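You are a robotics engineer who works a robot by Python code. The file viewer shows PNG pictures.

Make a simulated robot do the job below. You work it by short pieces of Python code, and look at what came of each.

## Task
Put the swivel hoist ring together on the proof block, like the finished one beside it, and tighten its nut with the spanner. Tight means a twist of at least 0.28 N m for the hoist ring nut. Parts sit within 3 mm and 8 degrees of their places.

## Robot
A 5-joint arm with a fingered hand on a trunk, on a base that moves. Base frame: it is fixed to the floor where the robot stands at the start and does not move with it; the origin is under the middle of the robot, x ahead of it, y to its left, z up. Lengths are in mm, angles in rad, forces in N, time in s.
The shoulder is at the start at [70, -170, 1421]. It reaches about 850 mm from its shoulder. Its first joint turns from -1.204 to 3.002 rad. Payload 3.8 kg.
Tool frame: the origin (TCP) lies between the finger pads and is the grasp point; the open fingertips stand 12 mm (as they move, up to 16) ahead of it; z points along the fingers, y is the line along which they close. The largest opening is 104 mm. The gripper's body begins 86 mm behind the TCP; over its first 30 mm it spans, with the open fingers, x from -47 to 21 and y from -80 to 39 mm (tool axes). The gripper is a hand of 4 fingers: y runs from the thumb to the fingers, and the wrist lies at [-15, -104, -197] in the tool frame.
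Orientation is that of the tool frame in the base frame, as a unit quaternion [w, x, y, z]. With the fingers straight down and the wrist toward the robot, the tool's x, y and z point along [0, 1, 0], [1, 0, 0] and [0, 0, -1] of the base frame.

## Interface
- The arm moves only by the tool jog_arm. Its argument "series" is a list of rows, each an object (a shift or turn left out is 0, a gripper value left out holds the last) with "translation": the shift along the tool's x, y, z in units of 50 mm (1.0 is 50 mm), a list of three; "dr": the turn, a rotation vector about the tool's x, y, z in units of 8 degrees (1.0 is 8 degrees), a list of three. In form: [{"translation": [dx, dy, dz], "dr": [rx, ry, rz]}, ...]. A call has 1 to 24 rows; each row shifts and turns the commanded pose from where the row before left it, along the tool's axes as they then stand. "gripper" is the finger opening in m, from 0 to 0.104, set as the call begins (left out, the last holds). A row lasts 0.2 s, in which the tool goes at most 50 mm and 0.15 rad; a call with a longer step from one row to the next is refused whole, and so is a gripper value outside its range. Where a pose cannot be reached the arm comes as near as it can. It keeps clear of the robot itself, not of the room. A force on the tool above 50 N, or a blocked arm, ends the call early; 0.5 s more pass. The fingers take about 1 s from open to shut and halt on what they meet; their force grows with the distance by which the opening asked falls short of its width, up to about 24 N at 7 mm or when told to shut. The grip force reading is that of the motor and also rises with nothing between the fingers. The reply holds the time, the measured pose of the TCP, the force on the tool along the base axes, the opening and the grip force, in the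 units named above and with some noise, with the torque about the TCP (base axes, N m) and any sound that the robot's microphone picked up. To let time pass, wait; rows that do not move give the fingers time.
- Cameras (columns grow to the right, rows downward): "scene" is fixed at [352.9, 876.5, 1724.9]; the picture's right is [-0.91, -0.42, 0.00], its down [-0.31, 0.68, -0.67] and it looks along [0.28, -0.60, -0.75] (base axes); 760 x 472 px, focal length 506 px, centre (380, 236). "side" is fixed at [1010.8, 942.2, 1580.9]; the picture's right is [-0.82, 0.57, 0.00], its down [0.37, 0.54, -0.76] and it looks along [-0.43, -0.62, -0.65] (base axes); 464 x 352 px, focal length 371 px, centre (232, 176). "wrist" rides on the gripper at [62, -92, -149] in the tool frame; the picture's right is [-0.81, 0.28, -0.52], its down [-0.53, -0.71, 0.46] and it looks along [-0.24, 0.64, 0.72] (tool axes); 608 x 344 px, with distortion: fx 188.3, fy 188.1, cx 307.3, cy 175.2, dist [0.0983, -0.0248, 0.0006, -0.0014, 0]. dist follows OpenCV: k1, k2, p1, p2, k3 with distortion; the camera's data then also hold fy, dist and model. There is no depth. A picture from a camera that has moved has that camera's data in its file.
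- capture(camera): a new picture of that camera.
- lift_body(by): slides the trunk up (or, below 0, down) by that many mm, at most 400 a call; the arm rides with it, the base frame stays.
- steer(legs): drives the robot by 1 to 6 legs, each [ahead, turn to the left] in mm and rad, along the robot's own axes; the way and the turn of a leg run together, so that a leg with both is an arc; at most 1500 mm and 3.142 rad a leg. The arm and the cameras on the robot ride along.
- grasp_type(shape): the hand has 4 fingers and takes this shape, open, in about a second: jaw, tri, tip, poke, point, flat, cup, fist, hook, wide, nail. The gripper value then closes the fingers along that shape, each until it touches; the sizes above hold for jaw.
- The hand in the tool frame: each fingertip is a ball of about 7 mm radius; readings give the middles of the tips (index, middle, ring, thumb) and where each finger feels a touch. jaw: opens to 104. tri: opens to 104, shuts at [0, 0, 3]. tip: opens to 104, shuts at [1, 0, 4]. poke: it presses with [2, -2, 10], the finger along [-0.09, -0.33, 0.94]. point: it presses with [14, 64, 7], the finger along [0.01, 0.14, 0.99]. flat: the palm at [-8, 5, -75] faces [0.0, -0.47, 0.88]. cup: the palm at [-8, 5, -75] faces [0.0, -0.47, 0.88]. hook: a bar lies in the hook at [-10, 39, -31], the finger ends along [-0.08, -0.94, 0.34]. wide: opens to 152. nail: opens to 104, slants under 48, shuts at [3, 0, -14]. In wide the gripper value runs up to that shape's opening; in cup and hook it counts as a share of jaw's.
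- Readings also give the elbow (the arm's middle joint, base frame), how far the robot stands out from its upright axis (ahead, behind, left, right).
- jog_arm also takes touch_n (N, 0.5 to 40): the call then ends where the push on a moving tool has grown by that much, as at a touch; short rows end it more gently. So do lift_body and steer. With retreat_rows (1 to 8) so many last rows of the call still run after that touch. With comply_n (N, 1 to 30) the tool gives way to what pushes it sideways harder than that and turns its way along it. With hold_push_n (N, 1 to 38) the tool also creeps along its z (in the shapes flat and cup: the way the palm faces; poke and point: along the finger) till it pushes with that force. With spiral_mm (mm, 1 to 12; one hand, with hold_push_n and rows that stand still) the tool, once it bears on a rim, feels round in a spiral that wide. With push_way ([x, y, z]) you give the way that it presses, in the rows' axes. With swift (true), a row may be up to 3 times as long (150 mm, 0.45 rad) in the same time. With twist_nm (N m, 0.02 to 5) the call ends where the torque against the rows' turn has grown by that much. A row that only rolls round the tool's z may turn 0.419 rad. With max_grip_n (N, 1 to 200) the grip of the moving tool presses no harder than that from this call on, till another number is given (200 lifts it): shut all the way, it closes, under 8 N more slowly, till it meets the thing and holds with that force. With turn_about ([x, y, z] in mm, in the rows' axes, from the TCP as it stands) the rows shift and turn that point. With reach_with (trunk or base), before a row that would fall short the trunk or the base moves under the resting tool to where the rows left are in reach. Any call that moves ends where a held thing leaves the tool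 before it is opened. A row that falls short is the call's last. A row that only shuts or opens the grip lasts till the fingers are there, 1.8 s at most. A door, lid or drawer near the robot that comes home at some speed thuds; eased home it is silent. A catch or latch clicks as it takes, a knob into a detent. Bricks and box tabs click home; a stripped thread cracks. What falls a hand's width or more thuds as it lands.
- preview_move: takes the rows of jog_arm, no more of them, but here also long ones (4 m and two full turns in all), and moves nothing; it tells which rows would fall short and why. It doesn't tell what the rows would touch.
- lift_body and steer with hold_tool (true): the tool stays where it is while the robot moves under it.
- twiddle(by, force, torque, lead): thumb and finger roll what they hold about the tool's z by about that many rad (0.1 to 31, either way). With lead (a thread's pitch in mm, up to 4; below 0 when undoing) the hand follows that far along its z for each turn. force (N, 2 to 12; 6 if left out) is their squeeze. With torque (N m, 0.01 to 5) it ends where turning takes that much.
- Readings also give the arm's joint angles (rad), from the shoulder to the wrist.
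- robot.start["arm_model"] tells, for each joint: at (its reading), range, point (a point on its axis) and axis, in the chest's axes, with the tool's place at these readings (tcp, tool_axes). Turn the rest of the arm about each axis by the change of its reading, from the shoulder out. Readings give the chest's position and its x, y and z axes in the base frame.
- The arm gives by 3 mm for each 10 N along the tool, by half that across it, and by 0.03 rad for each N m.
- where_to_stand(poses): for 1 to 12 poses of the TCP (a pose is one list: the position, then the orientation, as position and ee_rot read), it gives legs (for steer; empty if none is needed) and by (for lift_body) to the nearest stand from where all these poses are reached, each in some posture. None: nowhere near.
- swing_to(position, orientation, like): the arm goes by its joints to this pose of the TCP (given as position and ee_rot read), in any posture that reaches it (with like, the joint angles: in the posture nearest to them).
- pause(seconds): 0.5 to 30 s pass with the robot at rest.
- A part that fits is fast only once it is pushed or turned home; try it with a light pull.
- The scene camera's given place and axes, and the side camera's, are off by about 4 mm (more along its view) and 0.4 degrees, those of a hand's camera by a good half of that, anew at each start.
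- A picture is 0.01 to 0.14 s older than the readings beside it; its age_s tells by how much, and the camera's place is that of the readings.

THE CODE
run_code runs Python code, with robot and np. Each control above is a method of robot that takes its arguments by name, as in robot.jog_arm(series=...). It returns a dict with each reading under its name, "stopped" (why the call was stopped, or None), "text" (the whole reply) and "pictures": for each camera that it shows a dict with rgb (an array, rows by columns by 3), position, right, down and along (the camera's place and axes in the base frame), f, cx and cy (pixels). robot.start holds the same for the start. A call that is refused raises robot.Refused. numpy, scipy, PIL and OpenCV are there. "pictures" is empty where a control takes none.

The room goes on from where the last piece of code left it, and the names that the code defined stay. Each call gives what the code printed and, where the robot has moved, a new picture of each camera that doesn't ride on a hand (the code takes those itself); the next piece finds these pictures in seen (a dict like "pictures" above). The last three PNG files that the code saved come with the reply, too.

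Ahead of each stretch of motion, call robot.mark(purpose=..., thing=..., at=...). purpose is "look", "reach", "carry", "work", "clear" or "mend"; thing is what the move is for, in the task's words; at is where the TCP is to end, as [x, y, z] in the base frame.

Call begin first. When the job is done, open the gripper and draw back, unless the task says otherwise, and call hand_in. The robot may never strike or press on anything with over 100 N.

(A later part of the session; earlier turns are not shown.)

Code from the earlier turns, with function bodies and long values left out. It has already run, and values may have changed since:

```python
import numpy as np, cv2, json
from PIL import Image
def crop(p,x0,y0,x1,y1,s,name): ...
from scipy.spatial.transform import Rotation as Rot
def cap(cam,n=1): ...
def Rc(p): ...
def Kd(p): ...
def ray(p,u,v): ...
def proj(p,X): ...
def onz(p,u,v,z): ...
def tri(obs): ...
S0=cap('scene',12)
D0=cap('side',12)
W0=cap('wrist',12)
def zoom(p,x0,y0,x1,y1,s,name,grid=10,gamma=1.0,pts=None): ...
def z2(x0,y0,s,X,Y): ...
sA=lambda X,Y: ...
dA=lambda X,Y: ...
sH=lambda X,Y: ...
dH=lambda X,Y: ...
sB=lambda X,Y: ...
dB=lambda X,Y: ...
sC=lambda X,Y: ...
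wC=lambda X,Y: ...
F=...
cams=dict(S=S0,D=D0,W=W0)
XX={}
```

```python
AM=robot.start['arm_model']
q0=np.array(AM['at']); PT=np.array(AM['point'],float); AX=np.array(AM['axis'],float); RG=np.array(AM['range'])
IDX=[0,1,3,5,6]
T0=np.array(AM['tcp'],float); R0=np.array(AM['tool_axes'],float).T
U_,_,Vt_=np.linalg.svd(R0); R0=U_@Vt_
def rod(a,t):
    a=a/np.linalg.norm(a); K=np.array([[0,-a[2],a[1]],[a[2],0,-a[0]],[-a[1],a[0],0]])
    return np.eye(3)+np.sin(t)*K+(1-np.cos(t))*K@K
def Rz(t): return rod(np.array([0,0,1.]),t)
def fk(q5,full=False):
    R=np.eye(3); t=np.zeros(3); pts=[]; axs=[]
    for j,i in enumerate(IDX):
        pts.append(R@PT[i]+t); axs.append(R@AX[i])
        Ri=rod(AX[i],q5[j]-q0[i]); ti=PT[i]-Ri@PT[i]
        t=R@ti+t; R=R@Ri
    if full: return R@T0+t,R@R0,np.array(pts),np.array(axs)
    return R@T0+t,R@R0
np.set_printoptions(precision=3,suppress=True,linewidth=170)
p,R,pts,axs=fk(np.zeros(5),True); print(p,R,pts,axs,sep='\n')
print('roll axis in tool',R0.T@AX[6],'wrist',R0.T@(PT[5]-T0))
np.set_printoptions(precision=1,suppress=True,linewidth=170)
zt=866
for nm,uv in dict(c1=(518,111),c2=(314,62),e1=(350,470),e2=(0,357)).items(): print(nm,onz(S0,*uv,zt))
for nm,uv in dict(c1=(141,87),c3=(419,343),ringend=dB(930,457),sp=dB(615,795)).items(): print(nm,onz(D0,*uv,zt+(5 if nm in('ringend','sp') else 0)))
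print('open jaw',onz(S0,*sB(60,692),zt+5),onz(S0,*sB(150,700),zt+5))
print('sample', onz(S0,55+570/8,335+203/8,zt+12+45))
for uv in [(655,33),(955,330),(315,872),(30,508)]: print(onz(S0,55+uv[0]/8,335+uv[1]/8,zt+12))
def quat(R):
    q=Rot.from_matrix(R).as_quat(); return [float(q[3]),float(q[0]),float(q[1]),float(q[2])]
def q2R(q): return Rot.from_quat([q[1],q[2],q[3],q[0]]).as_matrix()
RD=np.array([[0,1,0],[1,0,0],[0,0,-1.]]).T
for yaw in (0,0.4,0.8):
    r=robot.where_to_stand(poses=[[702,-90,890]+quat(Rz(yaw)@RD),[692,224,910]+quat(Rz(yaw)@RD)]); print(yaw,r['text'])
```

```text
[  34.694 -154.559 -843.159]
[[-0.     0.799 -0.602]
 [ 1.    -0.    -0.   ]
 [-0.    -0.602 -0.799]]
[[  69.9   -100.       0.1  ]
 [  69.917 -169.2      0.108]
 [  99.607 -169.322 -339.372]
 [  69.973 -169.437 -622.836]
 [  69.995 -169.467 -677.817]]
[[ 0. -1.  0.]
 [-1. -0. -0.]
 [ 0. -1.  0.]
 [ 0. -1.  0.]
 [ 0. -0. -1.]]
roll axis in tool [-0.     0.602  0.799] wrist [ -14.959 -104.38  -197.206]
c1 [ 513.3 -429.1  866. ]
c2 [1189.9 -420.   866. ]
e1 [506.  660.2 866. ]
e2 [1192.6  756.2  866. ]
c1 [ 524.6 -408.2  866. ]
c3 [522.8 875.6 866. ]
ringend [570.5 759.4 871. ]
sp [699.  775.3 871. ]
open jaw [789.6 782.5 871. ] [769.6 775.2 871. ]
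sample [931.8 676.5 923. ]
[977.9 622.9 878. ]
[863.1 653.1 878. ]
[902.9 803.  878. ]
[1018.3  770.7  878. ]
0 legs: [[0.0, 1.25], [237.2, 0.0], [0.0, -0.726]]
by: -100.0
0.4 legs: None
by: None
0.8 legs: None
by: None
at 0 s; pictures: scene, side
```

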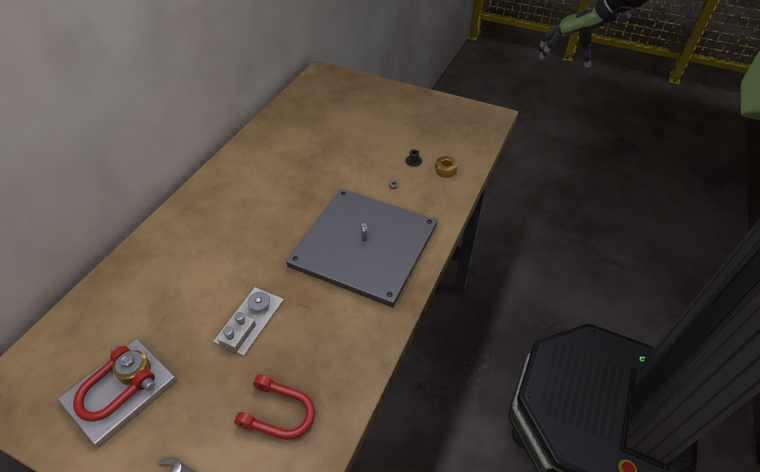

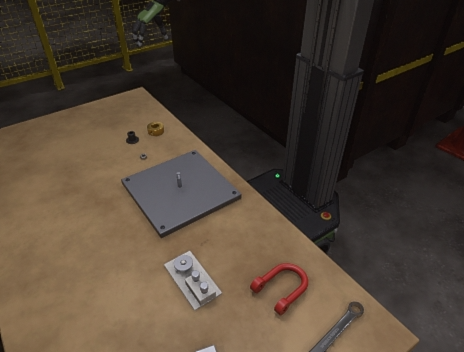

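```python
from scipy.optimize import least_squares, brentq
QL=RG[IDX,0]; QH=RG[IDX,1]
# clean analytic model (zero pose)
p00,R00,pts0,axs0=fk(np.zeros(5),True)
SH=np.array([69.9,-169.3,0.1]); E0=np.array([29.7,-339.5]); F0=np.array([-29.63,-283.46])
WT=R00.T@(pts0[3]-p00); DT=R00.T@np.array([0,0,-1.])
LF=np.linalg.norm(F0)
def Ry(t): return rod(np.array([0,1.,0]),t)
def Rx(t): return rod(np.array([1.,0,0]),t)
def wrap(a): return (a+np.pi)%(2*np.pi)-np.pi
def ik_branches(P,R,st):
    # st=(bx,by,th,h); returns list of (residual,q)
    Rb=Rz(st[2]); Pc=Rb.T@(P-np.array([st[0],st[1],st[3]])); Rt=Rb.T@R
    w=Pc+Rt@WT-SH; d=Rt@DT
    n=np.cross(w,d); nn=np.linalg.norm(n)
    out=[]
    if nn<1e-6: return out
    n/=nn
    for s in (1,-1):
        ny=s*n   # arm-frame y
        a=np.cross(ny,[0,1.,0]); na=np.linalg.norm(a)
        if na<1e-9: out+= [(np.nan,None)]*2; continue
        for s2 in (1,-1):
            ex=s2*a/na; ez=np.cross(ex,ny)
            q1=np.arctan2(ex[2],ex[0]); 
            if q1<-1.6:q1+=2*np.pi
            M=Ry(-q1).T@np.array([ex,ny,ez]).T
            q2=-np.arctan2(M[2,1],M[1,1])
            f=np.array([w@ex,w@ez])-E0
            q4=wrap(np.arctan2(f[1],f[0])-np.arctan2(F0[1],F0[0]))
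            q6=wrap(np.arctan2(d@ez,d@ex)+np.pi/2-q4)
            Rw=np.array([ex,ny,ez]).T@Ry(-(q4+q6)); M=Rw.T@Rt@R00.T
            q7=-np.arctan2(M[1,0],M[0,0])
            out.append((np.linalg.norm(f)-LF,np.array([q1,q2,q4,q6,q7])))
    return out
def fkw(q,st,full=False):
    Rb=Rz(st[2]); o=np.array([st[0],st[1],st[3]])
    p,R,pts,_=fk(q,True)
    return (Rb@p+o,Rb@R,pts@Rb.T+o) if full else (Rb@p+o,Rb@R)
def margin(q): return min((q-QL).min(),(QH-q).min())
def trunk_sol(P,R,b,hs=np.arange(1000,1490,12.)):
    rs=[ik_branches(P,R,(*b,h)) for h in hs]; sol=[]
    for k in range(4):
        for i in range(len(hs)-1):
            if len(rs[i])<4 or len(rs[i+1])<4: continue
            a,qa=rs[i][k]; c,qc=rs[i+1][k]
            if qa is None or qc is None: continue
            if a*c<=0 and np.abs(qa-qc).max()<0.5:
                t=a/(a-c); q=qa+(qc-qa)*t
                if margin(q)>0: sol.append((hs[i]+t*(hs[i+1]-hs[i]),q,(c-a)/(hs[i+1]-hs[i])))
    return sol
np.set_printoptions(precision=2,suppress=True,linewidth=170)
print(trunk_sol(np.array(robot.start['position']),RD,(0,0,0)))
for dz in (20,40,60,80,-20,-40,-60,-80):
    r=robot.preview_move(series=[{'translation':[0,0,dz/50/4]}]*4); print(dz,r['text'])
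print(r.keys())
```

```text
[(np.float64(1420.9637257139082), array([-0.93,  1.87,  1.8 , -0.23,  1.87]), np.float64(0.8137833884810277))]
20 would fall short: row 1, 2, 3, 4 (row 1: the arm can't take that pose from this posture; short by 4.0 mm and 0.0 rad; no clear posture reaches the last pose from here; with reach_with the robot looks for a place from which the rows are in reach)
fingertips at the last pose, as now bent (base frame): [[492.0, -439.0, 1005.0], [493.0, -456.0, 1004.0], [493.0, -473.0, 1008.0], [375.0, -445.0, 1006.0]]
40 would fall short: row 1, 2, 3, 4 (row 1: the arm can't take that pose from this posture; short by 9.0 mm and 0.0 rad; no clear posture reaches the last pose from here; with reach_with the robot looks for a place from which the rows are in reach)
fingertips at the last pose, as now bent (base frame): [[492.0, -439.0, 985.0], [493.0, -456.0, 984.0], [493.0, -473.0, 988.0], [375.0, -445.0, 986.0]]
60 would fall short: row 1, 2, 3, 4 (row 1: the arm can't take that pose from this posture; short by 14.0 mm and 0.0 rad; no clear posture reaches the last pose from here; with reach_with the robot looks for a place from which the rows are in reach)
fingertips at the last pose, as now bent (base frame): [[492.0, -439.0, 965.0], [493.0, -456.0, 964.0], [493.0, -473.0, 968.0], [375.0, -445.0, 966.0]]
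80 would fall short: row 1, 2, 3, 4 (row 1: the arm can't take that pose from this posture; short by 19.0 mm and 0.0 rad; no clear posture reaches the last pose from here; with reach_with the robot looks for a place from which the rows are in reach)
fingertips at the last pose, as now bent (base frame): [[492.0, -439.0, 945.0], [493.0, -456.0, 944.0], [493.0, -473.0, 948.0], [375.0, -445.0, 946.0]]
-20 would fall short: row 1, 2, 3, 4 (row 1: the arm can't take that pose from this posture; short by 5.0 mm and 0.0 rad; no clear posture reaches the last pose from here; with reach_with the robot looks for a place from which the rows are in reach)
fingertips at the last pose, as now bent (base frame): [[492.0, -439.0, 1045.0], [493.0, -456.0, 1044.0], [493.0, -473.0, 1048.0], [375.0, -445.0, 1046.0]]
-40 would fall short: row 1, 2, 3, 4 (row 1: the arm can't take that pose from this posture; short by 10.0 mm and 0.0 rad; no clear posture reaches the last pose from here; it does with the base -200.0 mm ahead and 0.0 to the left and the trunk moved by -150.0; with reach_with the robot looks for a place from which the rows are in reach)
fingertips at the last pose, as now bent (base frame): [[492.0, -439.0, 1065.0], [493.0, -456.0, 1064.0], [493.0, -473.0, 1068.0], [375.0, -445.0, 1066.0]]
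-60 would fall short: row 1, 2, 3, 4 (row 1: the arm can't take that pose from this posture; short by 15.0 mm and 0.0 rad; no clear posture reaches the last pose from here; with reach_with the robot looks for a place from which the rows are in reach)
fingertips at the last pose, as now bent (base frame): [[492.0, -439.0, 1085.0], [493.0, -456.0, 1084.0], [493.0, -473.0, 1088.0], [375.0, -445.0, 1086.0]]
-80 would fall short: row 1, 2, 3, 4 (row 1: the arm can't take that pose from this posture; short by 20.0 mm and 0.0 rad; no clear posture reaches the last pose from here; with reach_with the robot looks for a place from which the rows are in reach)
fingertips at the last pose, as now bent (base frame): [[492.0, -439.0, 1105.0], [493.0, -456.0, 1104.0], [493.0, -473.0, 1108.0], [375.0, -445.0, 1106.0]]
dict_keys(['stopped', 'text', 'would fall short', 'fingertips at the last pose, as now bent (base frame)', 'pictures'])
at 0 s; pictures: scene, side
```

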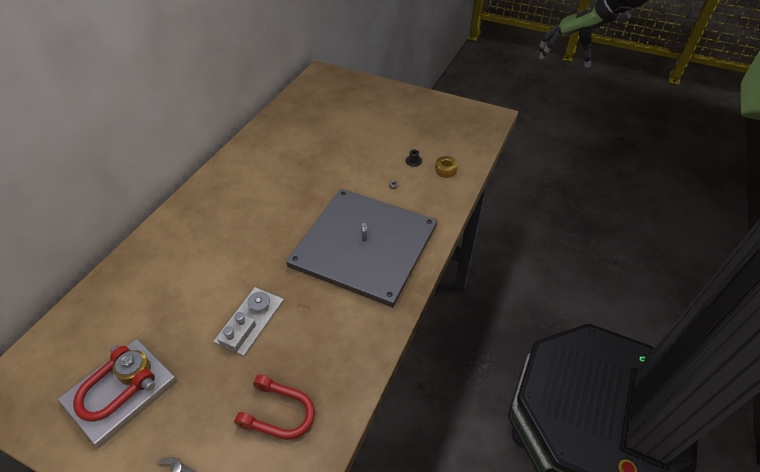

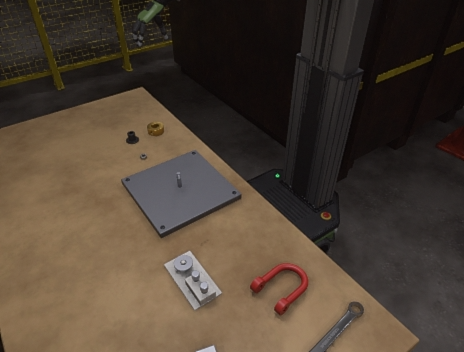

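```python
def Rdown(yaw_deg): return Rz(np.radians(yaw_deg))@RD
def Rtilt(yaw_deg,t_deg): # t>0: z leans toward tool +x (left of tool y)
    return Rdown(yaw_deg)@Ry(np.radians(t_deg))
def scan(P,R,b,ths=range(-60,131,10),show=True):
    out=[]
    for th in ths:
        for h,q,s in trunk_sol(np.array(P,float),R,(b[0],b[1],np.radians(th)),hs=np.arange(950,1490,20.)):
            _,_,pts=fkw(q,(b[0],b[1],np.radians(th),h),True)
            if pts[2][2]>980 and margin(q)>0.08: out.append((th,h,q,s,pts[2]))
    if show:
        for th,h,q,s,e in out: print('   th',th,'h %.0f'%h,q,'sens %.2f'%s,'elbow',e.round())
    return out
b=(180,330)
import time; t=time.time()
for nm,P,R in [('pinL ax90',(692,160,897),Rtilt(0,45)),('pinR ax90',(692,288,897),Rtilt(0,-45)),
               ('bail place 90',(650,224,897),Rdown(90)),('bail pick',(660,640,880),Rdown(96)),('spanner',(670,770,875),Rdown(97))]:
    print(nm); scan(P,R,b)
print(time.time()-t)
```

```text
pinL ax90
   th 10 h 1131 [-0.55  1.82  2.09 -0.04  2.53] sens 0.48 elbow [ 404. -136. 1188.]
   th 20 h 1261 [-0.7   1.39  1.9   0.    2.18] sens 0.64 elbow [ 403. -125. 1196.]
   th 30 h 1362 [-0.72  1.07  1.62  0.17  1.95] sens 0.74 elbow [ 400.  -82. 1219.]
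   th 40 h 1453 [-0.64  0.81  1.22  0.41  1.81] sens 0.81 elbow [ 412.  -19. 1249.]
pinR ax90
   th 80 h 1424 [-0.72  0.76  1.76 -1.73  1.43] sens 1.22 elbow [ 566.  192. 1220.]
bail place 90
   th 20 h 1200 [-0.78  2.21  2.02  0.33  1.24] sens 0.55 elbow [ 551.   -4. 1324.]
   th 30 h 1300 [-0.99  1.92  1.92  0.24  1.03] sens 0.77 elbow [ 582.   -2. 1338.]
bail pick
   th 60 h 1064 [-0.55  2.45  1.96  0.2   2.02] sens 0.36 elbow [ 629.  338. 1272.]
   th 70 h 1218 [-0.83  2.06  1.94 -0.06  1.71] sens 0.70 elbow [ 692.  365. 1304.]
   th 80 h 1299 [-0.92  1.72  1.83 -0.09  1.49] sens 0.79 elbow [ 699.  367. 1305.]
   th 90 h 1366 [-0.94  1.4   1.67 -0.03  1.31] sens 0.81 elbow [ 684.  370. 1308.]
   th 100 h 1430 [-0.91  1.11  1.44  0.09  1.17] sens 0.82 elbow [ 651.  382. 1314.]
spanner
   th 80 h 1175 [-0.83  2.16  1.67  0.11  1.94] sens 0.67 elbow [ 664.  478. 1282.]
   th 90 h 1261 [-0.91  1.84  1.6   0.05  1.74] sens 0.76 elbow [ 677.  489. 1293.]
   th 100 h 1328 [-0.92  1.53  1.46  0.08  1.57] sens 0.78 elbow [ 667.  494. 1296.]
   th 110 h 1387 [-0.89  1.25  1.26  0.17  1.43] sens 0.77 elbow [ 640.  504. 1298.]
   th 120 h 1441 [-0.81  1.01  0.95  0.34  1.32] sens 0.73 elbow [ 596.  524. 1296.]
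3.407424211502075
at 0 s; pictures: none, as the robot has not moved
```

```python
def ikv(P,R,bx,by,th,h):
    # vectorised over th,h arrays; returns res[4,...], q[4,...,5], elbow
    th,h=np.broadcast_arrays(th,h); c,s=np.cos(th),np.sin(th)
    def tb(v): return np.stack([c*v[...,0]+s*v[...,1],-s*v[...,0]+c*v[...,1],v[...,2]+0*c],-1)
    W=P+R@WT
    w=tb(np.stack([W[0]-bx+0*h,W[1]-by+0*h,W[2]-h],-1))-SH
    d=tb(R@DT); xr=tb((R@R00.T)[:,0])
    n=np.cross(w,d); n/=np.linalg.norm(n,axis=-1,keepdims=True)+1e-12
    RES=[];Q=[];EL=[]
    dot=lambda a,b:(a*b).sum(-1)
    for sg in (1,-1):
        ny=sg*n; a=np.cross(ny,np.array([0,1.,0])); a/=np.linalg.norm(a,axis=-1,keepdims=True)+1e-12
        for s2 in (1,-1):
            ex=s2*a; ez=np.cross(ex,ny)
            q1=np.arctan2(ex[...,2],ex[...,0]); q1=np.where(q1<-1.6,q1+2*np.pi,q1)
            z1=np.stack([-np.sin(q1),0*q1,np.cos(q1)],-1)
            q2=-np.arctan2(dot(ny,z1),ny[...,1])
            fx=dot(w,ex)-E0[0]; fz=dot(w,ez)-E0[1]
            q4=wrap(np.arctan2(fz,fx)-np.arctan2(F0[1],F0[0]))
            q6=wrap(np.arctan2(dot(d,ez),dot(d,ex))+np.pi/2-q4)
            xw=np.cos(q4+q6)[...,None]*ex+np.sin(q4+q6)[...,None]*ez
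            q7=-np.arctan2(dot(xr,ny),dot(xr,xw))
            RES.append(np.hypot(fx,fz)-LF); Q.append(np.stack([q1,q2,q4,q6,q7],-1)); EL.append(SH+E0[0]*ex+E0[1]*ez)
    return np.array(RES),np.array(Q),np.array(EL)
def stands(P,R,b,hs=np.arange(1100,1481,40.),ths=np.radians(np.arange(-70,140,0.5)),mm=0.12,zel=1000):
    P=np.array(P,float); TH,H=np.meshgrid(ths,hs)
    res,q,el=ikv(P,R,b[0],b[1],TH,H); out=[]
    ok=(res[:,:,:-1]*res[:,:,1:]<=0)&(np.abs(q[:,:,:-1]-q[:,:,1:]).max(-1)<0.6)
    for k,i,j in zip(*np.nonzero(ok)):
        t=res[k,i,j]/(res[k,i,j]-res[k,i,j+1]); qq=q[k,i,j]*(1-t)+q[k,i,j+1]*t
        e=el[k,i,j]
        if margin(qq)>mm and e[2]+hs[i]>zel and qq[2]>0.5 and (e[1]<-140 or e[0]>300): out.append((np.degrees(ths[j]+t*(ths[1]-ths[0])),hs[i],qq))
    return sorted(out,key=lambda o:o[1])
STUD=np.array([692.2,224.6,882.])
def dirv(a): return np.array([np.cos(np.radians(a)),np.sin(np.radians(a)),0])
def summ(o): return '-' if not o else ' '.join('%.0f/%.0f(%.1f)'%(a,h,q[1]) for a,h,q in (o[::max(1,(len(o)-1)//2)]))
for b in [(200,200),(200,330),(200,480),(200,630)]:
    print('BASE',b)
    for phi in (90,105,120,135):
        for tl in (45,30):
            L=stands(STUD+[0,0,15]-64*dirv(phi),Rtilt(phi-90,tl),b); Rr=stands(STUD+[0,0,15]+64*dirv(phi),Rtilt(phi-90,-tl),b)
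            print(' phi',phi,'tilt',tl,'L',summ(L),'| R',summ(Rr))
        B=stands(STUD+[0,0,12]-40*dirv(phi-90),Rdown(phi),b); print('      bail',summ(B))
```

```text
BASE (200, 200)
 phi 90 tilt 45 L 22/1140(1.7) 33/1300(1.1) 44/1460(0.6) | R 92/1460(0.6)
 phi 90 tilt 30 L 30/1220(1.7) 39/1340(1.0) 44/1460(0.7) | R 82/1420(0.7) 86/1460(0.7)
      bail 29/1100(2.4) 35/1220(2.1) 51/1340(1.6)
 phi 105 tilt 45 L 21/1100(1.9) 33/1260(1.4) 49/1420(0.9) | R 98/1420(0.7) 104/1460(0.7)
 phi 105 tilt 30 L 20/1100(2.2) 33/1260(1.6) 48/1420(0.9) | R 78/1340(0.9) 84/1380(0.9) 92/1420(0.8) 101/1460(0.7)
      bail 29/1100(2.4) 32/1180(2.3) 39/1260(2.1)
 phi 120 tilt 45 L 25/1100(1.9) 37/1260(1.5) 58/1420(0.9) | R -
 phi 120 tilt 30 L 23/1100(2.2) 35/1260(1.7) 55/1420(1.0) | R -
      bail 30/1100(2.4) 33/1180(2.3) 39/1260(2.1)
 phi 135 tilt 45 L 30/1100(1.9) 43/1260(1.5) 72/1420(0.9) | R -
 phi 135 tilt 30 L 27/1100(2.1) 39/1260(1.7) 63/1420(1.1) | R -
      bail 31/1140(2.4) 33/1180(2.4) 35/1220(2.3) 39/1260(2.2)
BASE (200, 330)
 phi 90 tilt 45 L 7/1100(1.9) 18/1260(1.4) 35/1420(0.9) | R 82/1420(0.7) 88/1460(0.7)
 phi 90 tilt 30 L 5/1100(2.2) 19/1260(1.6) 34/1420(1.0) | R 62/1340(0.9) 68/1380(0.9) 75/1420(0.8) 83/1460(0.8)
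      bail 15/1100(2.4) 18/1180(2.3) 24/1260(2.1)
 phi 105 tilt 45 L 11/1100(1.9) 23/1260(1.5) 44/1420(0.9) | R -
 phi 105 tilt 30 L 8/1100(2.2) 21/1260(1.7) 41/1420(1.1) | R -
      bail 15/1100(2.4) 18/1180(2.3) 24/1260(2.1)
 phi 120 tilt 45 L 16/1100(1.9) 29/1260(1.5) 60/1420(0.9) | R -
 phi 120 tilt 30 L 13/1100(2.1) 25/1260(1.7) 49/1420(1.1) | R -
      bail 17/1140(2.4) 18/1180(2.4) 21/1220(2.3) 24/1260(2.2)
 phi 135 tilt 45 L 23/1100(1.9) 32/1220(1.7) 54/1340(1.2) | R -
 phi 135 tilt 30 L 18/1100(2.1) 30/1260(1.7) 61/1420(1.0) | R -
      bail 20/1220(2.4)
BASE (200, 480)
 phi 90 tilt 45 L -0/1100(1.9) 12/1260(1.5) 28/1380(1.1) | R 50/1300(1.1) 57/1340(1.1)
 phi 90 tilt 30 L -3/1100(2.1) 9/1260(1.7) 30/1420(1.1) | R 32/1260(0.9) 37/1300(1.0) 44/1340(1.1)
      bail 2/1100(2.4) 6/1180(2.3) 12/1260(2.1)
 phi 105 tilt 45 L 6/1100(1.9) 15/1220(1.6) 33/1340(1.2) | R -
 phi 105 tilt 30 L 2/1100(2.1) 19/1300(1.5) 41/1420(1.0) | R -
      bail 3/1100(2.4) 4/1140(2.4) 6/1180(2.3) 9/1220(2.3)
 phi 120 tilt 45 L 13/1100(1.9) 20/1180(1.7) 31/1260(1.4) | R -
 phi 120 tilt 30 L 7/1100(2.1) 16/1220(1.8) 35/1340(1.3) | R 20/1300(0.7)
      bail -
 phi 135 tilt 45 L 21/1100(1.8) 25/1140(1.8) 30/1180(1.6) 37/1220(1.5) | R 6/1340(0.2) 5/1380(0.2) 5/1420(0.2) 4/1460(0.1)
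 phi 135 tilt 30 L 13/1100(2.0) 19/1180(1.9) 29/1260(1.6) | R 20/1300(1.1) 22/1380(0.8) 22/1460(0.5)
      bail -
BASE (200, 630)
 phi 90 tilt 45 L 3/1100(1.8) 9/1180(1.6) 21/1260(1.3) | R 20/1220(1.1) 25/1260(1.2) 31/1300(1.3)
 phi 90 tilt 30 L -3/1100(2.0) 7/1220(1.7) 17/1300(1.4) | R 10/1300(0.7) 18/1340(0.9)
      bail -3/1100(2.3) -1/1140(2.3) 1/1180(2.2) 5/1220(2.1)
 phi 105 tilt 45 L 15/1100(1.7) 20/1140(1.6) | R 15/1220(1.2)
 phi 105 tilt 30 L 5/1100(1.9) 11/1180(1.7) 24/1260(1.5) | R 18/1300(1.5) -14/1380(0.1) 3/1420(0.4)
      bail -3/1100(2.4) -1/1140(2.4)
 phi 120 tilt 45 L - | R 8/1220(1.3) -0/1340(0.5) -5/1460(0.2)
 phi 120 tilt 30 L 14/1100(1.8) 18/1140(1.7) 25/1180(1.6) | R -3/1180(2.2) 11/1300(1.4) 16/1420(0.9)
      bail -
 phi 135 tilt 45 L - | R -8/1100(2.1) 3/1260(1.2) 8/1420(0.7)
 phi 135 tilt 30 L - | R -10/1100(2.3) 3/1260(1.7) 17/1420(1.0)
      bail -
at 0 s; pictures: none, as the robot has not moved
```

```python
def yaw_sols(P,st,tilt=0,mm=0.05):
    out=[]; ys=np.arange(-120,180,1.0); prev=None
    for y in ys:
        res,q,el=ikv(np.array(P,float),Rtilt(y,tilt),st[0],st[1],np.array(st[2]),np.array(st[3]))
        if prev is not None:
            for k in range(4):
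                if res[k]*prev[0][k]<=0 and np.abs(q[k]-prev[1][k]).max()<0.7 and margin(q[k])>mm:
                    t=prev[0][k]/(prev[0][k]-res[k]); out.append((y-1+t,prev[1][k]*(1-t)+q[k]*t))
        prev=(res,q)
    return out
for th in (31.4,):
  for h in (1200,1250,1300,1350,1400):
    st=(0,0,np.radians(th),h)
    print('th',th,'h',h)
    for nm,P in dict(bush=(702,-90,888),ring=(615,-91,882),stud=(692,224,902),studhi=(692,224,965)).items():
        print('   ',nm,[(round(y),q) for y,q in yaw_sols(P,st)])
# hole axis
C=np.array([615,-91.])
for p,uv in ((W0,wC(378,511)),(D0,dA(290,142))):
    o,r=ray(p,*uv); 
    a=r[:2]@r[:2]; bb=2*(o[:2]-C)@r[:2]; c=(o[:2]-C)@(o[:2]-C)-25**2
    t=(-bb-np.sqrt(bb*bb-4*a*c))/2/a; X=o+t*r; print(X,np.degrees(np.arctan2(*(X[:2]-C)[::-1])))
```

```text
th 31.4 h 1200
    bush [(-30, array([ 0.5 ,  0.56,  1.62, -1.75,  0.89])), (29, array([-0.95,  2.27,  1.56, -0.03,  2.31]))]
    ring [(-34, array([ 0.29,  0.58,  1.97, -1.95,  1.06])), (67, array([-0.82,  2.06,  1.67,  0.32,  1.57]))]
    stud []
    studhi []
th 31.4 h 1250
    bush [(-27, array([ 0.42,  0.54,  1.56, -1.6 ,  0.9 ]))]
    ring [(-30, array([ 0.18,  0.56,  1.91, -1.77,  1.05])), (23, array([-0.99,  2.18,  1.89, -0.43,  2.31]))]
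    stud []
    studhi []
th 31.4 h 1300
    bush [(-24, array([ 0.36,  0.52,  1.47, -1.43,  0.88]))]
    ring [(-24, array([ 0.1 ,  0.54,  1.83, -1.57,  1.01]))]
    stud []
    studhi []
th 31.4 h 1350
    bush [(-19, array([ 0.32,  0.49,  1.35, -1.24,  0.83]))]
    ring [(-18, array([ 0.05,  0.51,  1.72, -1.35,  0.94]))]
    stud []
    studhi []
th 31.4 h 1400
    bush [(-15, array([ 0.32,  0.46,  1.19, -1.05,  0.77]))]
    ring [(-12, array([ 0.03,  0.47,  1.57, -1.14,  0.86]))]
    stud []
    studhi []
[ 595.45 -106.58  875.84] -141.45628351752816
[635.94 -77.34 868.74] 33.13227697737909
at 0 s; pictures: none, as the robot has not moved
```

```python
def jac(q,st):
    Rb=Rz(st[2]); o=np.array([st[0],st[1],st[3]])
    p,R,pts,axs=fk(q,True); p=Rb@p+o; R=Rb@R; pts=pts@Rb.T+o; axs=axs@Rb.T
    axs=axs/np.linalg.norm(axs,axis=1,keepdims=True)
    return p,R,np.cross(axs,p-pts).T,axs.T
def ik5(P,dw,st,qs,at=(0,0,1.),pt=(0,0,0.)):
    # tool point pt at P, tool axis 'at' along dw
    q=np.array(qs,float); at=np.array(at,float); pt=np.array(pt,float); dw=np.array(dw,float); dw=dw/np.linalg.norm(dw)
    for it in range(200):
        p,R,Jv,Jw=jac(q,st); a=R@at; r=R@pt
        e=np.r_[P-(p+r),300*(dw-a)]
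        if np.linalg.norm(e)<1e-4: break
        J=np.vstack([Jv+np.cross(Jw.T,r).T,300*np.cross(Jw.T,a).T])
        dq=np.linalg.solve(J.T@J+1.0*np.eye(5),J.T@e); m=np.abs(dq).max()
        q+=dq*min(1,0.15/m)
    return q,np.linalg.norm(e)
DN=np.array([0,0,-1.])
def yawof(R): return np.degrees(np.arctan2(R[1,1],R[0,1]))
def rows_from(poses,start):
    P,R=start; rows=[]
    for P2,R2 in poses:
        rows.append({'translation':[float(x) for x in R.T@(P2-P)/50],'dr':[float(x) for x in Rot.from_matrix(R.T@R2).as_rotvec()/np.radians(8)]})
        P,R=P2,R2
    return rows
def maxstep(rows): return max(np.linalg.norm(r['translation'])*50 for r in rows),max(np.linalg.norm(r['dr'])*np.radians(8) for r in rows)
def state(r):
    ca=np.array(r['chest axes']); c=r['chest position']
    st=np.array([c[0],c[1],np.arctan2(ca[0,1]-ca[1,0],ca[0,0]+ca[1,1]),c[2]])
    q=np.array(r['joint angles'])[IDX]
    return st,q,np.array(r['position'],float),q2R(r['ee_rot'])
st1=(0,0,np.radians(31.4),1335); st1hi=(0,0,np.radians(31.4),1421)
qb,e=ik5(np.array([702,-90,950.]),DN,st1,[0.3,0.5,1.4,-1.3,0.85]); print(qb,e,yawof(fkw(qb,st1)[1]))
for z in (902,970):
    qs,e=ik5(np.array([692,224,z]),DN,st1,[0.5,0,1.2,-1.1,0]); print(qs,e,yawof(fkw(qs,st1)[1]))
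qa=q0[IDX]
for t in np.linspace(0,1,11):
    p,R,pts=fkw(qa+(qb-qa)*t,st1hi,True); print(t.round(1),p,R[:,2],round(yawof(R)),pts[2])
stz=(0,0,0,1421)
poses=[fkw(qa+(qb-qa)*t,stz) for t in np.linspace(0,1,15)[1:]]
rows=rows_from(poses,fkw(qa,stz)); print(maxstep(rows))
print(robot.preview_move(series=rows)['text']); P_,R_=poses[-1]; print([P_+R_@np.array(f) for f in robot.start['fingertips']])
```

```text
[ 0.39  0.53  1.52 -1.52  0.89] 7.148359490637982e-08 -25.786114189444802
[ 0.73  0.02  0.94 -1.02  0.03] 8.496212821030334e-07 29.37007121028077
[ 0.75  0.02  1.13 -1.24  0.03] 1.0607614954556189e-06 29.238790856078353
0.0 [ 602.65 -153.73 1028.6 ] [ 0. -0. -1.] 31 [ 400.43 -333.75 1457.9 ]
0.1 [ 651.38 -182.73 1056.1 ] [ 0.18 -0.01 -0.98] 24 [ 374.16 -362.1  1439.39]
0.2 [ 686.29 -214.66 1078.63] [ 0.32 -0.05 -0.95] 17 [ 350.27 -381.95 1411.5 ]
0.3 [ 708.44 -244.84 1092.46] [ 0.4  -0.1  -0.91] 9 [ 330.66 -392.06 1376.33]
0.4 [ 720.09 -268.18 1095.77] [ 0.44 -0.16 -0.89] 0 [ 316.75 -391.6  1336.47]
0.5 [ 724.15 -279.87 1088.97] [ 0.42 -0.2  -0.88] -9 [ 309.35 -380.22 1294.87]
0.6 [ 723.51 -276.08 1074.62] [ 0.37 -0.21 -0.9 ] -17 [ 308.67 -358.08 1254.62]
0.7 [ 720.41 -254.55 1056.98] [ 0.3  -0.19 -0.93] -23 [ 314.24 -325.88 1218.71]
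0.8 [ 716.02 -214.94 1041.3 ] [ 0.21 -0.15 -0.97] -27 [ 325.   -284.77 1189.83]
0.9 [ 710.29 -158.91 1032.83] [ 0.11 -0.08 -0.99] -28 [ 339.38 -236.34 1170.18]
1.0 [ 702.  -90. 1036.] [ 0. -0. -1.] -26 [ 355.39 -182.5  1161.31]
(np.float64(50.85986769673212), np.float64(0.1630529173745842))
would fall short: row 3, 4 (row 3: the arm can't take that pose from this posture; short by 12.0 mm and 0.052 rad; another posture of the arm reaches the last pose; with reach_with the robot looks for a place from which the rows are in reach)
fingertips at the last pose, as now bent (base frame): [[589.0, -488.0, 1033.0], [575.0, -498.0, 1032.0], [561.0, -508.0, 1036.0], [520.0, -393.0, 1034.0]]
[array([ 589.31, -487.6 , 1031.9 ]), array([ 574.83, -498.36, 1032.1 ]), array([ 561.02, -507.03, 1035.4 ]), array([ 520.54, -393.68, 1033.8 ])]
at 0 s; pictures: scene, side
```

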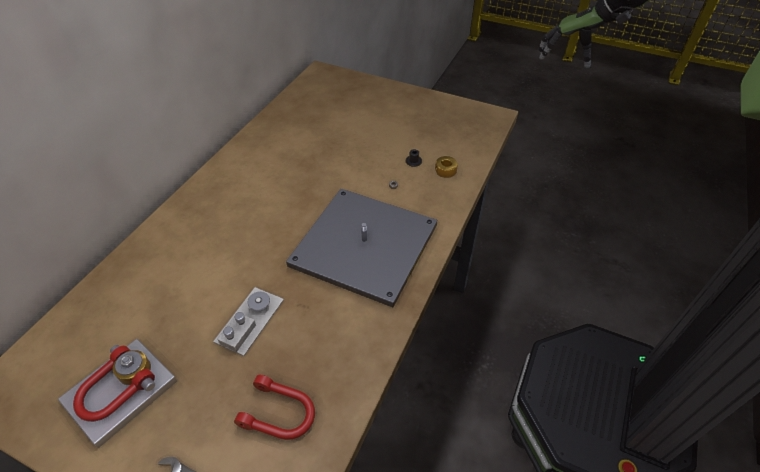

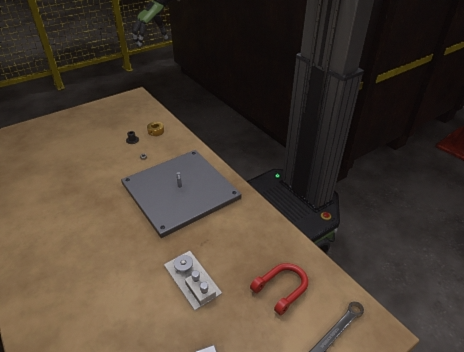

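```python
for n in (16,20,24):
    poses=[fkw(qa+(qb-qa)*t,stz) for t in np.linspace(0,1,n+1)[1:]]
    rows=rows_from(poses,fkw(qa,stz)); print(n,maxstep(rows)); print(robot.preview_move(series=rows)['text'].split('\n')[0])
for t in np.linspace(0,1,8):
    p,R,Jv,Jw=jac(qa+(qb-qa)*t,stz); J=np.vstack([Jv,300*Jw]); U,s,Vt=np.linalg.svd(J); print(t.round(2),s,U[:,5])
for d in (0.5,1,1.5,2,2.5,3,4,-0.5,-1,-1.5,-2,-2.5,-3):
    print(d,robot.preview_move(series=[{'translation':[0,d*0.6/50,d*0.8/50]}])['text'].split('\n')[0][:130])
for d in (0.005,0.01,0.02,0.03,0.05,-0.005,-0.01,-0.02,-0.03,-0.05):
    print(d,robot.preview_move(series=[{'dr':[0,0,d/np.radians(8)]}])['text'].split('\n')[0][:130])
```

```text
16 (np.float64(44.82962448033146), np.float64(0.14324718045267934))
every row is in reach
20 (np.float64(36.224116904514766), np.float64(0.11523663627663495))
every row is in reach
24 (np.float64(30.383665642070092), np.float64(0.09638218280105311))
every row is in reach
0.0 [760.49 594.36 407.57 125.   100.29] [ 0.55  0.11 -0.79  0.04 -0.24  0.05]
0.14 [728.73 656.58 417.57 126.65  73.15] [ 0.7   0.08 -0.69 -0.13 -0.09 -0.08]
0.29 [730.52 676.16 421.06 132.05  48.86] [-0.81 -0.03  0.41  0.05 -0.33  0.26]
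0.43 [776.75 651.47 414.2  140.23  46.53] [-0.45  0.09 -0.16 -0.48 -0.71  0.15]
0.57 [817.68 641.21 394.55 150.19  71.66] [-0.02 -0.18  0.38  0.75  0.48  0.17]
0.71 [849.44 647.8  367.29 161.51 102.89] [-0.23 -0.25  0.34  0.78  0.19  0.34]
0.86 [871.04 661.8  341.22 176.29 126.83] [-0.31 -0.3   0.25  0.77 -0.04  0.39]
1.0 [880.48 673.26 321.46 197.78 136.48] [-0.31 -0.35  0.14  0.77 -0.17  0.37]
0.5 every row is in reach
1 every row is in reach
1.5 every row is in reach
2 every row is in reach
2.5 every row is in reach
3 every row is in reach
4 would fall short: row 1 (row 1: the arm can't take that pose from this posture; short by 4.0 mm and 0.0 rad; no clear posture reac
-0.5 every row is in reach
-1 every row is in reach
-1.5 every row is in reach
-2 every row is in reach
-2.5 every row is in reach
-3 would fall short: row 1 (row 1: the arm can't take that pose from this posture; short by 3.0 mm and 0.0 rad; no clear posture reac
0.005 every row is in reach
0.01 every row is in reach
0.02 every row is in reach
0.03 every row is in reach
0.05 every row is in reach
-0.005 every row is in reach
-0.01 every row is in reach
-0.02 every row is in reach
-0.03 every row is in reach
-0.05 every row is in reach
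at 0 s; pictures: scene, side
```

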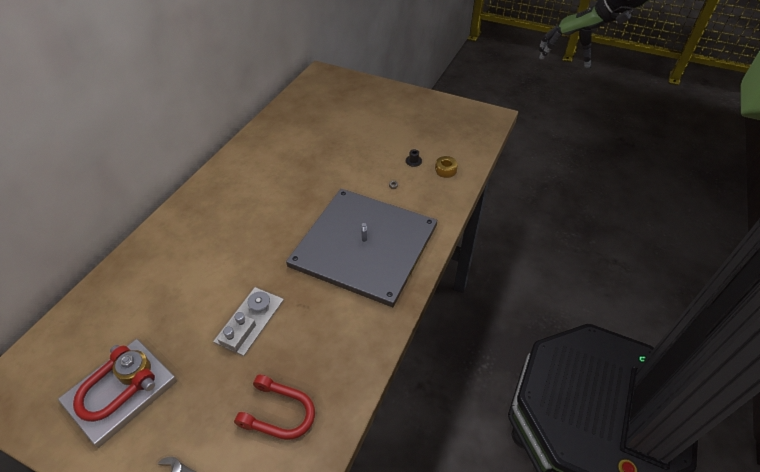

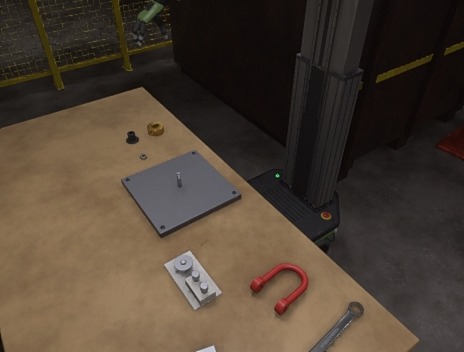

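```python
def cap(cam,n=1):
    acc=0; ps=[]
    for i in range(n):
        p=robot.capture(camera=cam)['pictures'][cam]; acc=acc+p['rgb'].astype(float); ps.append(p)
    p=dict(p); p['f32']=acc/n; p['rgb']=np.clip(acc/n+0.5,0,255).astype(np.uint8)
    for k in ('position','right','down','along'): p[k]=np.mean([x[k] for x in ps],0)
    p['sd']=np.std([x['position'] for x in ps],0)
    return p
LOG=[]; WV={'start':W0}
def rec(r,show=True):
    global last
    last=r; LOG.append({k:v for k,v in r.items() if k!='pictures'})
    if show: print(r['text'])
    return r
robot.mark(purpose='reach',thing='bushing',at=[702,-90,888])
r=rec(robot.grasp_type(shape='tri'))
r=rec(robot.steer(legs=[[0,0.548]]))
WV['t1']=cap('wrist',8); print(WV['t1']['sd'])
st,q,P_,R_=state(r); print(st,q,fkw(q,st)[0]-P_)
zoom(WV['t1'],0,0,608,344,2,'a.png',grid=50,gamma=0.7)
```

```text
clock: 0.9
position: [433.9, -445.4, 1028.2]
ee_rot: [0.0, 0.707, 0.707, -0.001]
force: [0.1, -0.7, 0.1]
ft_torque: [-0.01, -0.01, 0.0]
grip_width: 102.0
gripper_force: 0.1
shape: tri
fingertips: [[8.2, 58.3, 3.0], [-8.6, 58.9, 3.8], [-25.3, -7.0, -50.0], [-0.2, -58.3, 2.2]]
joint angles: [-0.925, 1.871, 0.0, 1.798, 0.0, -0.227, 1.871]
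elbow: [170.4, -494.2, 1458.0]
trunk travel left (down, up): [-873.0, 67.0]
robot x, y, heading: [-0.2, 3.5, -0.002]
stands out: [510.0, 272.0, 309.0, 562.0]
chest position: [-0.7, 0.8, 1422.1]
chest axes: [[1.0, 0.0, 0.0], [0.0, 1.0, 0.0003], [0.0, -0.0003, 1.0]]
clock: 3.0
position: [601.0, -160.8, 1028.1]
ee_rot: [0.0, 0.493, 0.87, 0.0]
force: [0.6, -0.3, 0.4]
ft_torque: [0.0, 0.0, 0.02]
grip_width: 102.0
gripper_force: 0.1
shape: tri
fingertips: [[8.2, 58.3, 3.0], [-8.6, 58.9, 3.8], [-25.3, -6.4, -54.7], [0.0, -59.6, 2.6]]
joint angles: [-0.925, 1.871, 0.0, 1.798, 0.0, -0.227, 1.871]
elbow: [397.7, -335.7, 1455.2]
trunk travel left (down, up): [-873.0, 67.0]
robot x, y, heading: [-3.1, -1.5, 0.54]
stands out: [510.0, 272.0, 309.0, 562.0]
chest position: [-0.7, 0.3, 1422.1]
chest axes: [[0.8579, 0.5138, 0.0003], [-0.5138, 0.8579, 0.0006], [0.0, -0.0007, 1.0]]
[0. 0. 0.]
[  -0.7     0.3     0.54 1422.1 ] [-0.93  1.87  1.8  -0.23  1.87] [-0.35  2.36  1.64]
at 3 s; pictures: scene, side, a.png
```

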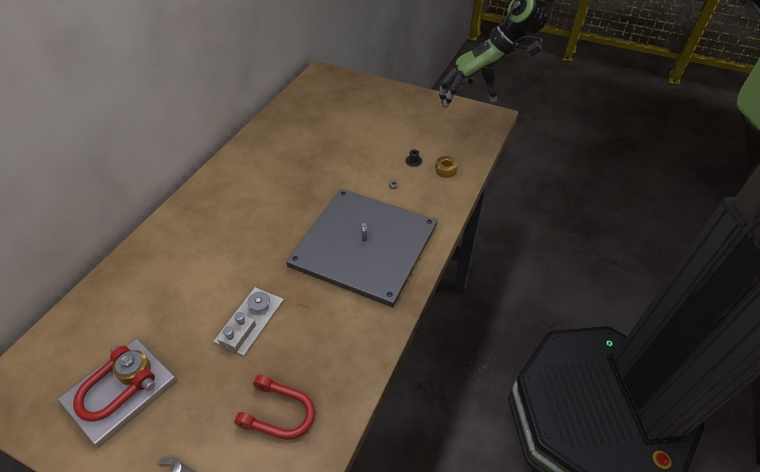

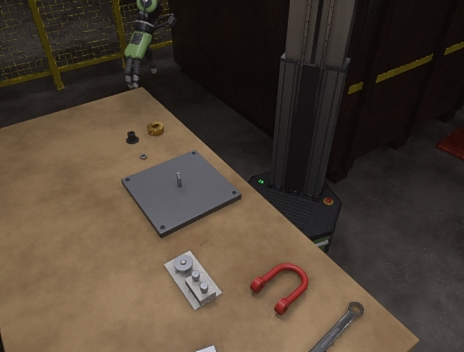

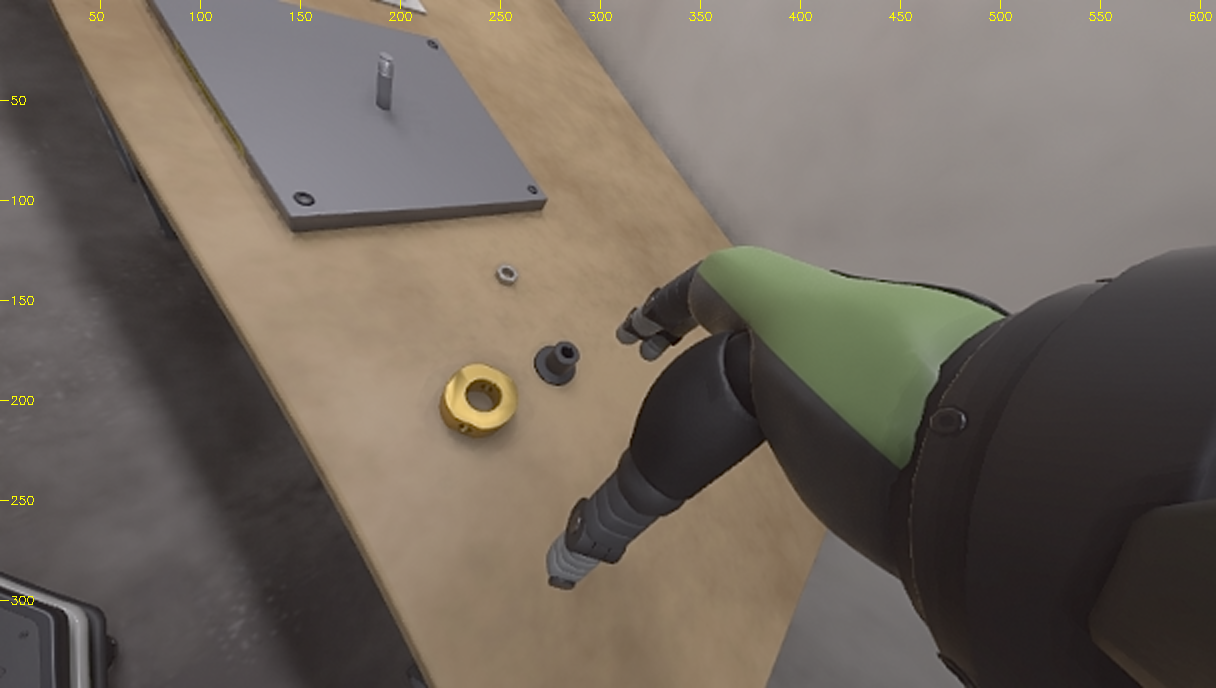

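```python
def now(r=None):
    r=r or last
    st,q,P,R=state(r)
    o=P-Rz(st[2])@fk(q)[0]
    return np.array([o[0],o[1],st[2],o[2]]),q,P,R
def ease(n,kind='s'):
    t=np.linspace(0,1,n+1)[1:]
    if kind=='l': return t
    return 0.45*t+0.55*(3*t*t-2*t**3)
def run_q(qs,st,q_start,check=True,show=True,tail=0,**kw):
    poses=[fkw(x,st) for x in qs]; rows=rows_from(poses,fkw(q_start,st))
    ms=maxstep(rows); assert ms[0]<=50 and ms[1]<=0.15,ms
    assert min(margin(x) for x in qs)>0.0
    rows+= [{'translation':[0,0,0]}]*tail
    if check:
        t=robot.preview_move(series=rows)['text']
        assert t.startswith('every row'),t
    r=rec(robot.jog_arm(series=rows,**kw),False)
    if show: brief(r,poses[-1])
    return r
def brief(r,tg=None):
    st,q,P,R=now(r)
    s='t %.1f P %s yaw %.1f z %s F %s T %s grip %.1f/%.1f h %.1f stop %s'%(r['clock'],P,yawof(R),np.round(R[:,2],3).tolist(),r['force'],r['ft_torque'],r['grip_width'],r['gripper_force'],r['chest position'][2],r['stopped'])
    if tg is not None: s+=' err %s %s'%(P-tg[0],np.round(Rot.from_matrix(R@tg[1].T).as_rotvec(),3).tolist())
    print(s)
    known=('clock','position','ee_rot','force:','ft_torque','grip_width','gripper_force','shape','fingertips','joint angles','elbow','trunk travel','robot x','stands out','chest')
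    for l in r['text'].split('\n'):
        if not l.startswith(known): print('   >',l)
def shot(name,n=6):
    p=cap('wrist',n); p['rd']={k:v for k,v in last.items() if k!='pictures'}; WV[name]=p; return p
st,q,P_,R_=now()
stl=st.copy(); stl[3]-=86
qb,e=ik5(np.array([702,-90,950.]),DN,stl,[0.3,0.5,1.4,-1.3,0.85])
r=run_q([q+(qb-q)*t for t in ease(20)],st,q,gripper=0.048)
shot('b_hi')
r=rec(robot.lift_body(by=-86),False); brief(r); print(r['fingertips'],r['joint angles'],qb)
shot('b_1')
zoom(WV['b_hi'],0,0,608,344,2,'a.png',grid=50,gamma=0.7)
zoom(WV['b_1'],0,0,608,344,2,'b.png',grid=50,gamma=0.7)
```

```text
t 7.4 P [ 704.3  -89.6 1037.3] yaw -24.4 z [-0.002, -0.004, -1.0] F [1.0, -0.4, 0.5] T [0.0, 0.0, -0.03] grip 48.2/0.0 h 1420.1 stop None err [2.3 0.4 1.3] [-0.004, 0.002, -0.0]
   > joints allow a turn about the tool's z of: [0.0, 0.0]
t 9.0 P [703.  -87.6 952.9] yaw -24.4 z [-0.001, -0.003, -1.0] F [-0.1, -0.2, -0.1] T [-0.01, -0.02, -0.01] grip 48.2/0.0 h 1336.5 stop None
[[8.5, 30.5, 3.7], [-8.6, 31.2, 4.5], [-25.3, -6.4, -54.7], [-0.3, -31.4, 2.8]] [0.398, 0.517, 0.0, 1.518, 0.0, -1.513, 0.857] [ 0.4   0.52  1.52 -1.51  0.86]
at 9 s; pictures: scene, side, a.png, b.png
```

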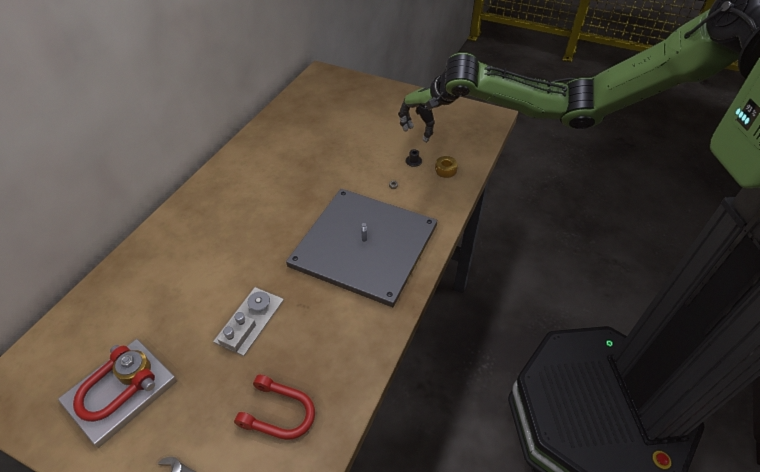

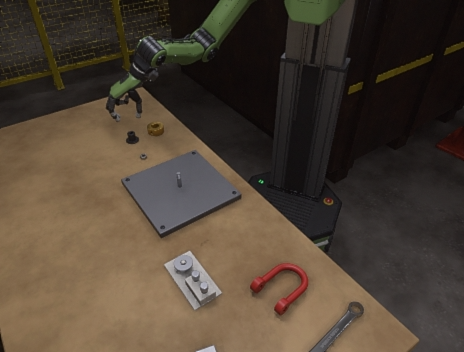

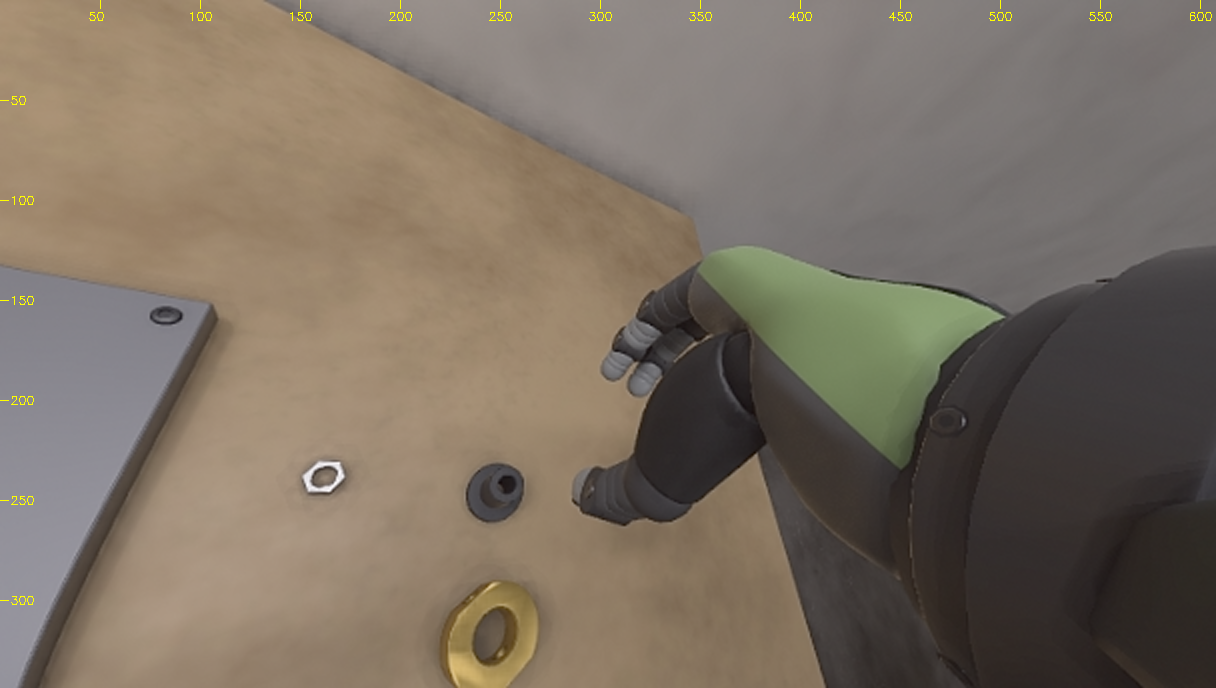

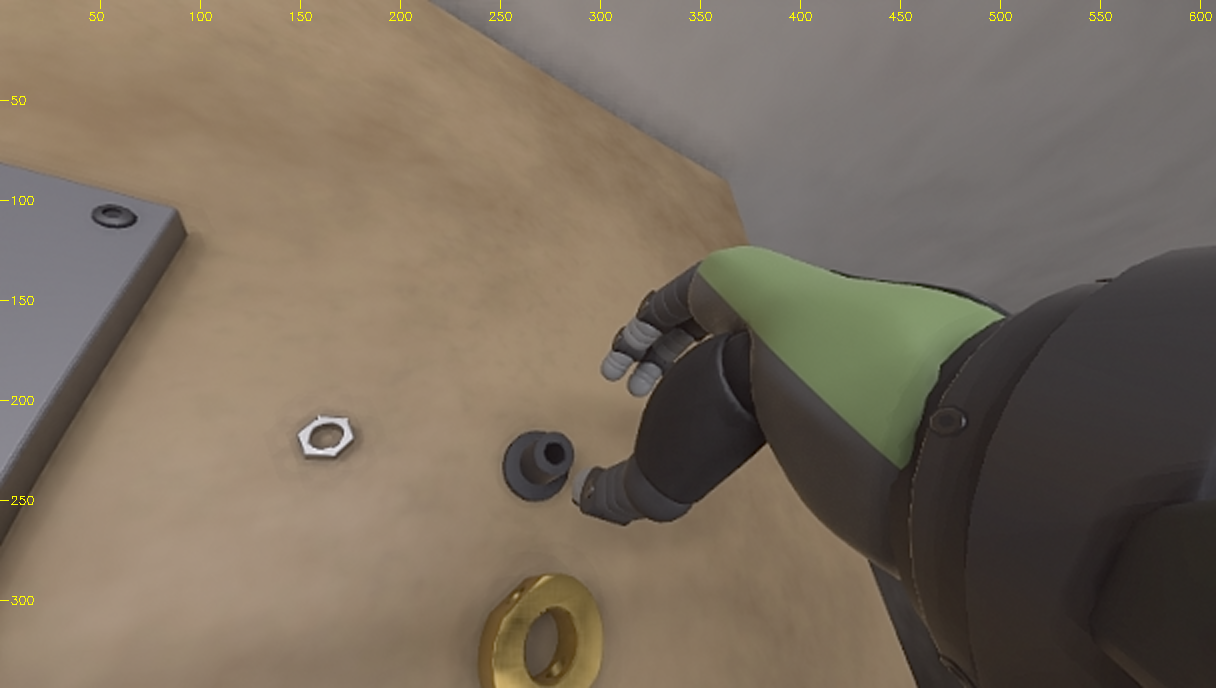

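```python
def mosaic(ims,name,cols=2):
    H=max(i.shape[0] for i in ims); W=max(i.shape[1] for i in ims); n=len(ims); rws=(n+cols-1)//cols
    M=np.zeros((H*rws,W*cols,3),np.uint8)
    for k,i in enumerate(ims): M[(k//cols)*H:(k//cols)*H+i.shape[0],(k%cols)*W:(k%cols)*W+i.shape[1]]=i
    Image.fromarray(M).save(name)
def zat(p,X,half=25,s=10,gamma=0.7,pts=None,grid=10):
    u,v=proj(p,X)[0] if len(X)==3 else X; H,W=p['rgb'].shape[:2]
    x0=int(np.clip(round(u)-half,0,W-2*half)); y0=int(np.clip(round(v)-half,0,H-2*half))
    return zoom(p,x0,y0,x0+2*half,y0+2*half,s,None,grid=grid,gamma=gamma,pts=pts)
def circ(c,r,z=None,n=48,a0=0,a1=360):
    a=np.radians(np.linspace(a0,a1,n,endpoint=(a1-a0)<360)); z=c[2] if z is None else z
    return np.stack([c[0]+r*np.cos(a),c[1]+r*np.sin(a),z+0*a],1)
B=XX['bushtop']
mod=np.vstack([circ(B,10),circ(B,19,869)])
mosaic([zat(WV[k],B-[0,0,12],pts=proj(WV[k],mod)) for k in ('start','t1','b_hi','b_1')],'a.png')
N=XX['nuttop']
mosaic([zat(WV[k],N,half=18,s=14,pts=proj(WV[k],circ(N,5))) for k in ('t1','b_hi','b_1')]+[zat(WV['t1'],STUD+[0,0,25],half=18,s=14)],'b.png')
G=XX['ringtop']
mosaic([zat(WV[k],G-[0,0,8],half=36,s=7,pts=proj(WV[k],circ(G,25))) for k in ('start','t1','b_hi','b_1')],'c.png')
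```

```text
at 9 s; pictures: a.png, b.png, c.png
```

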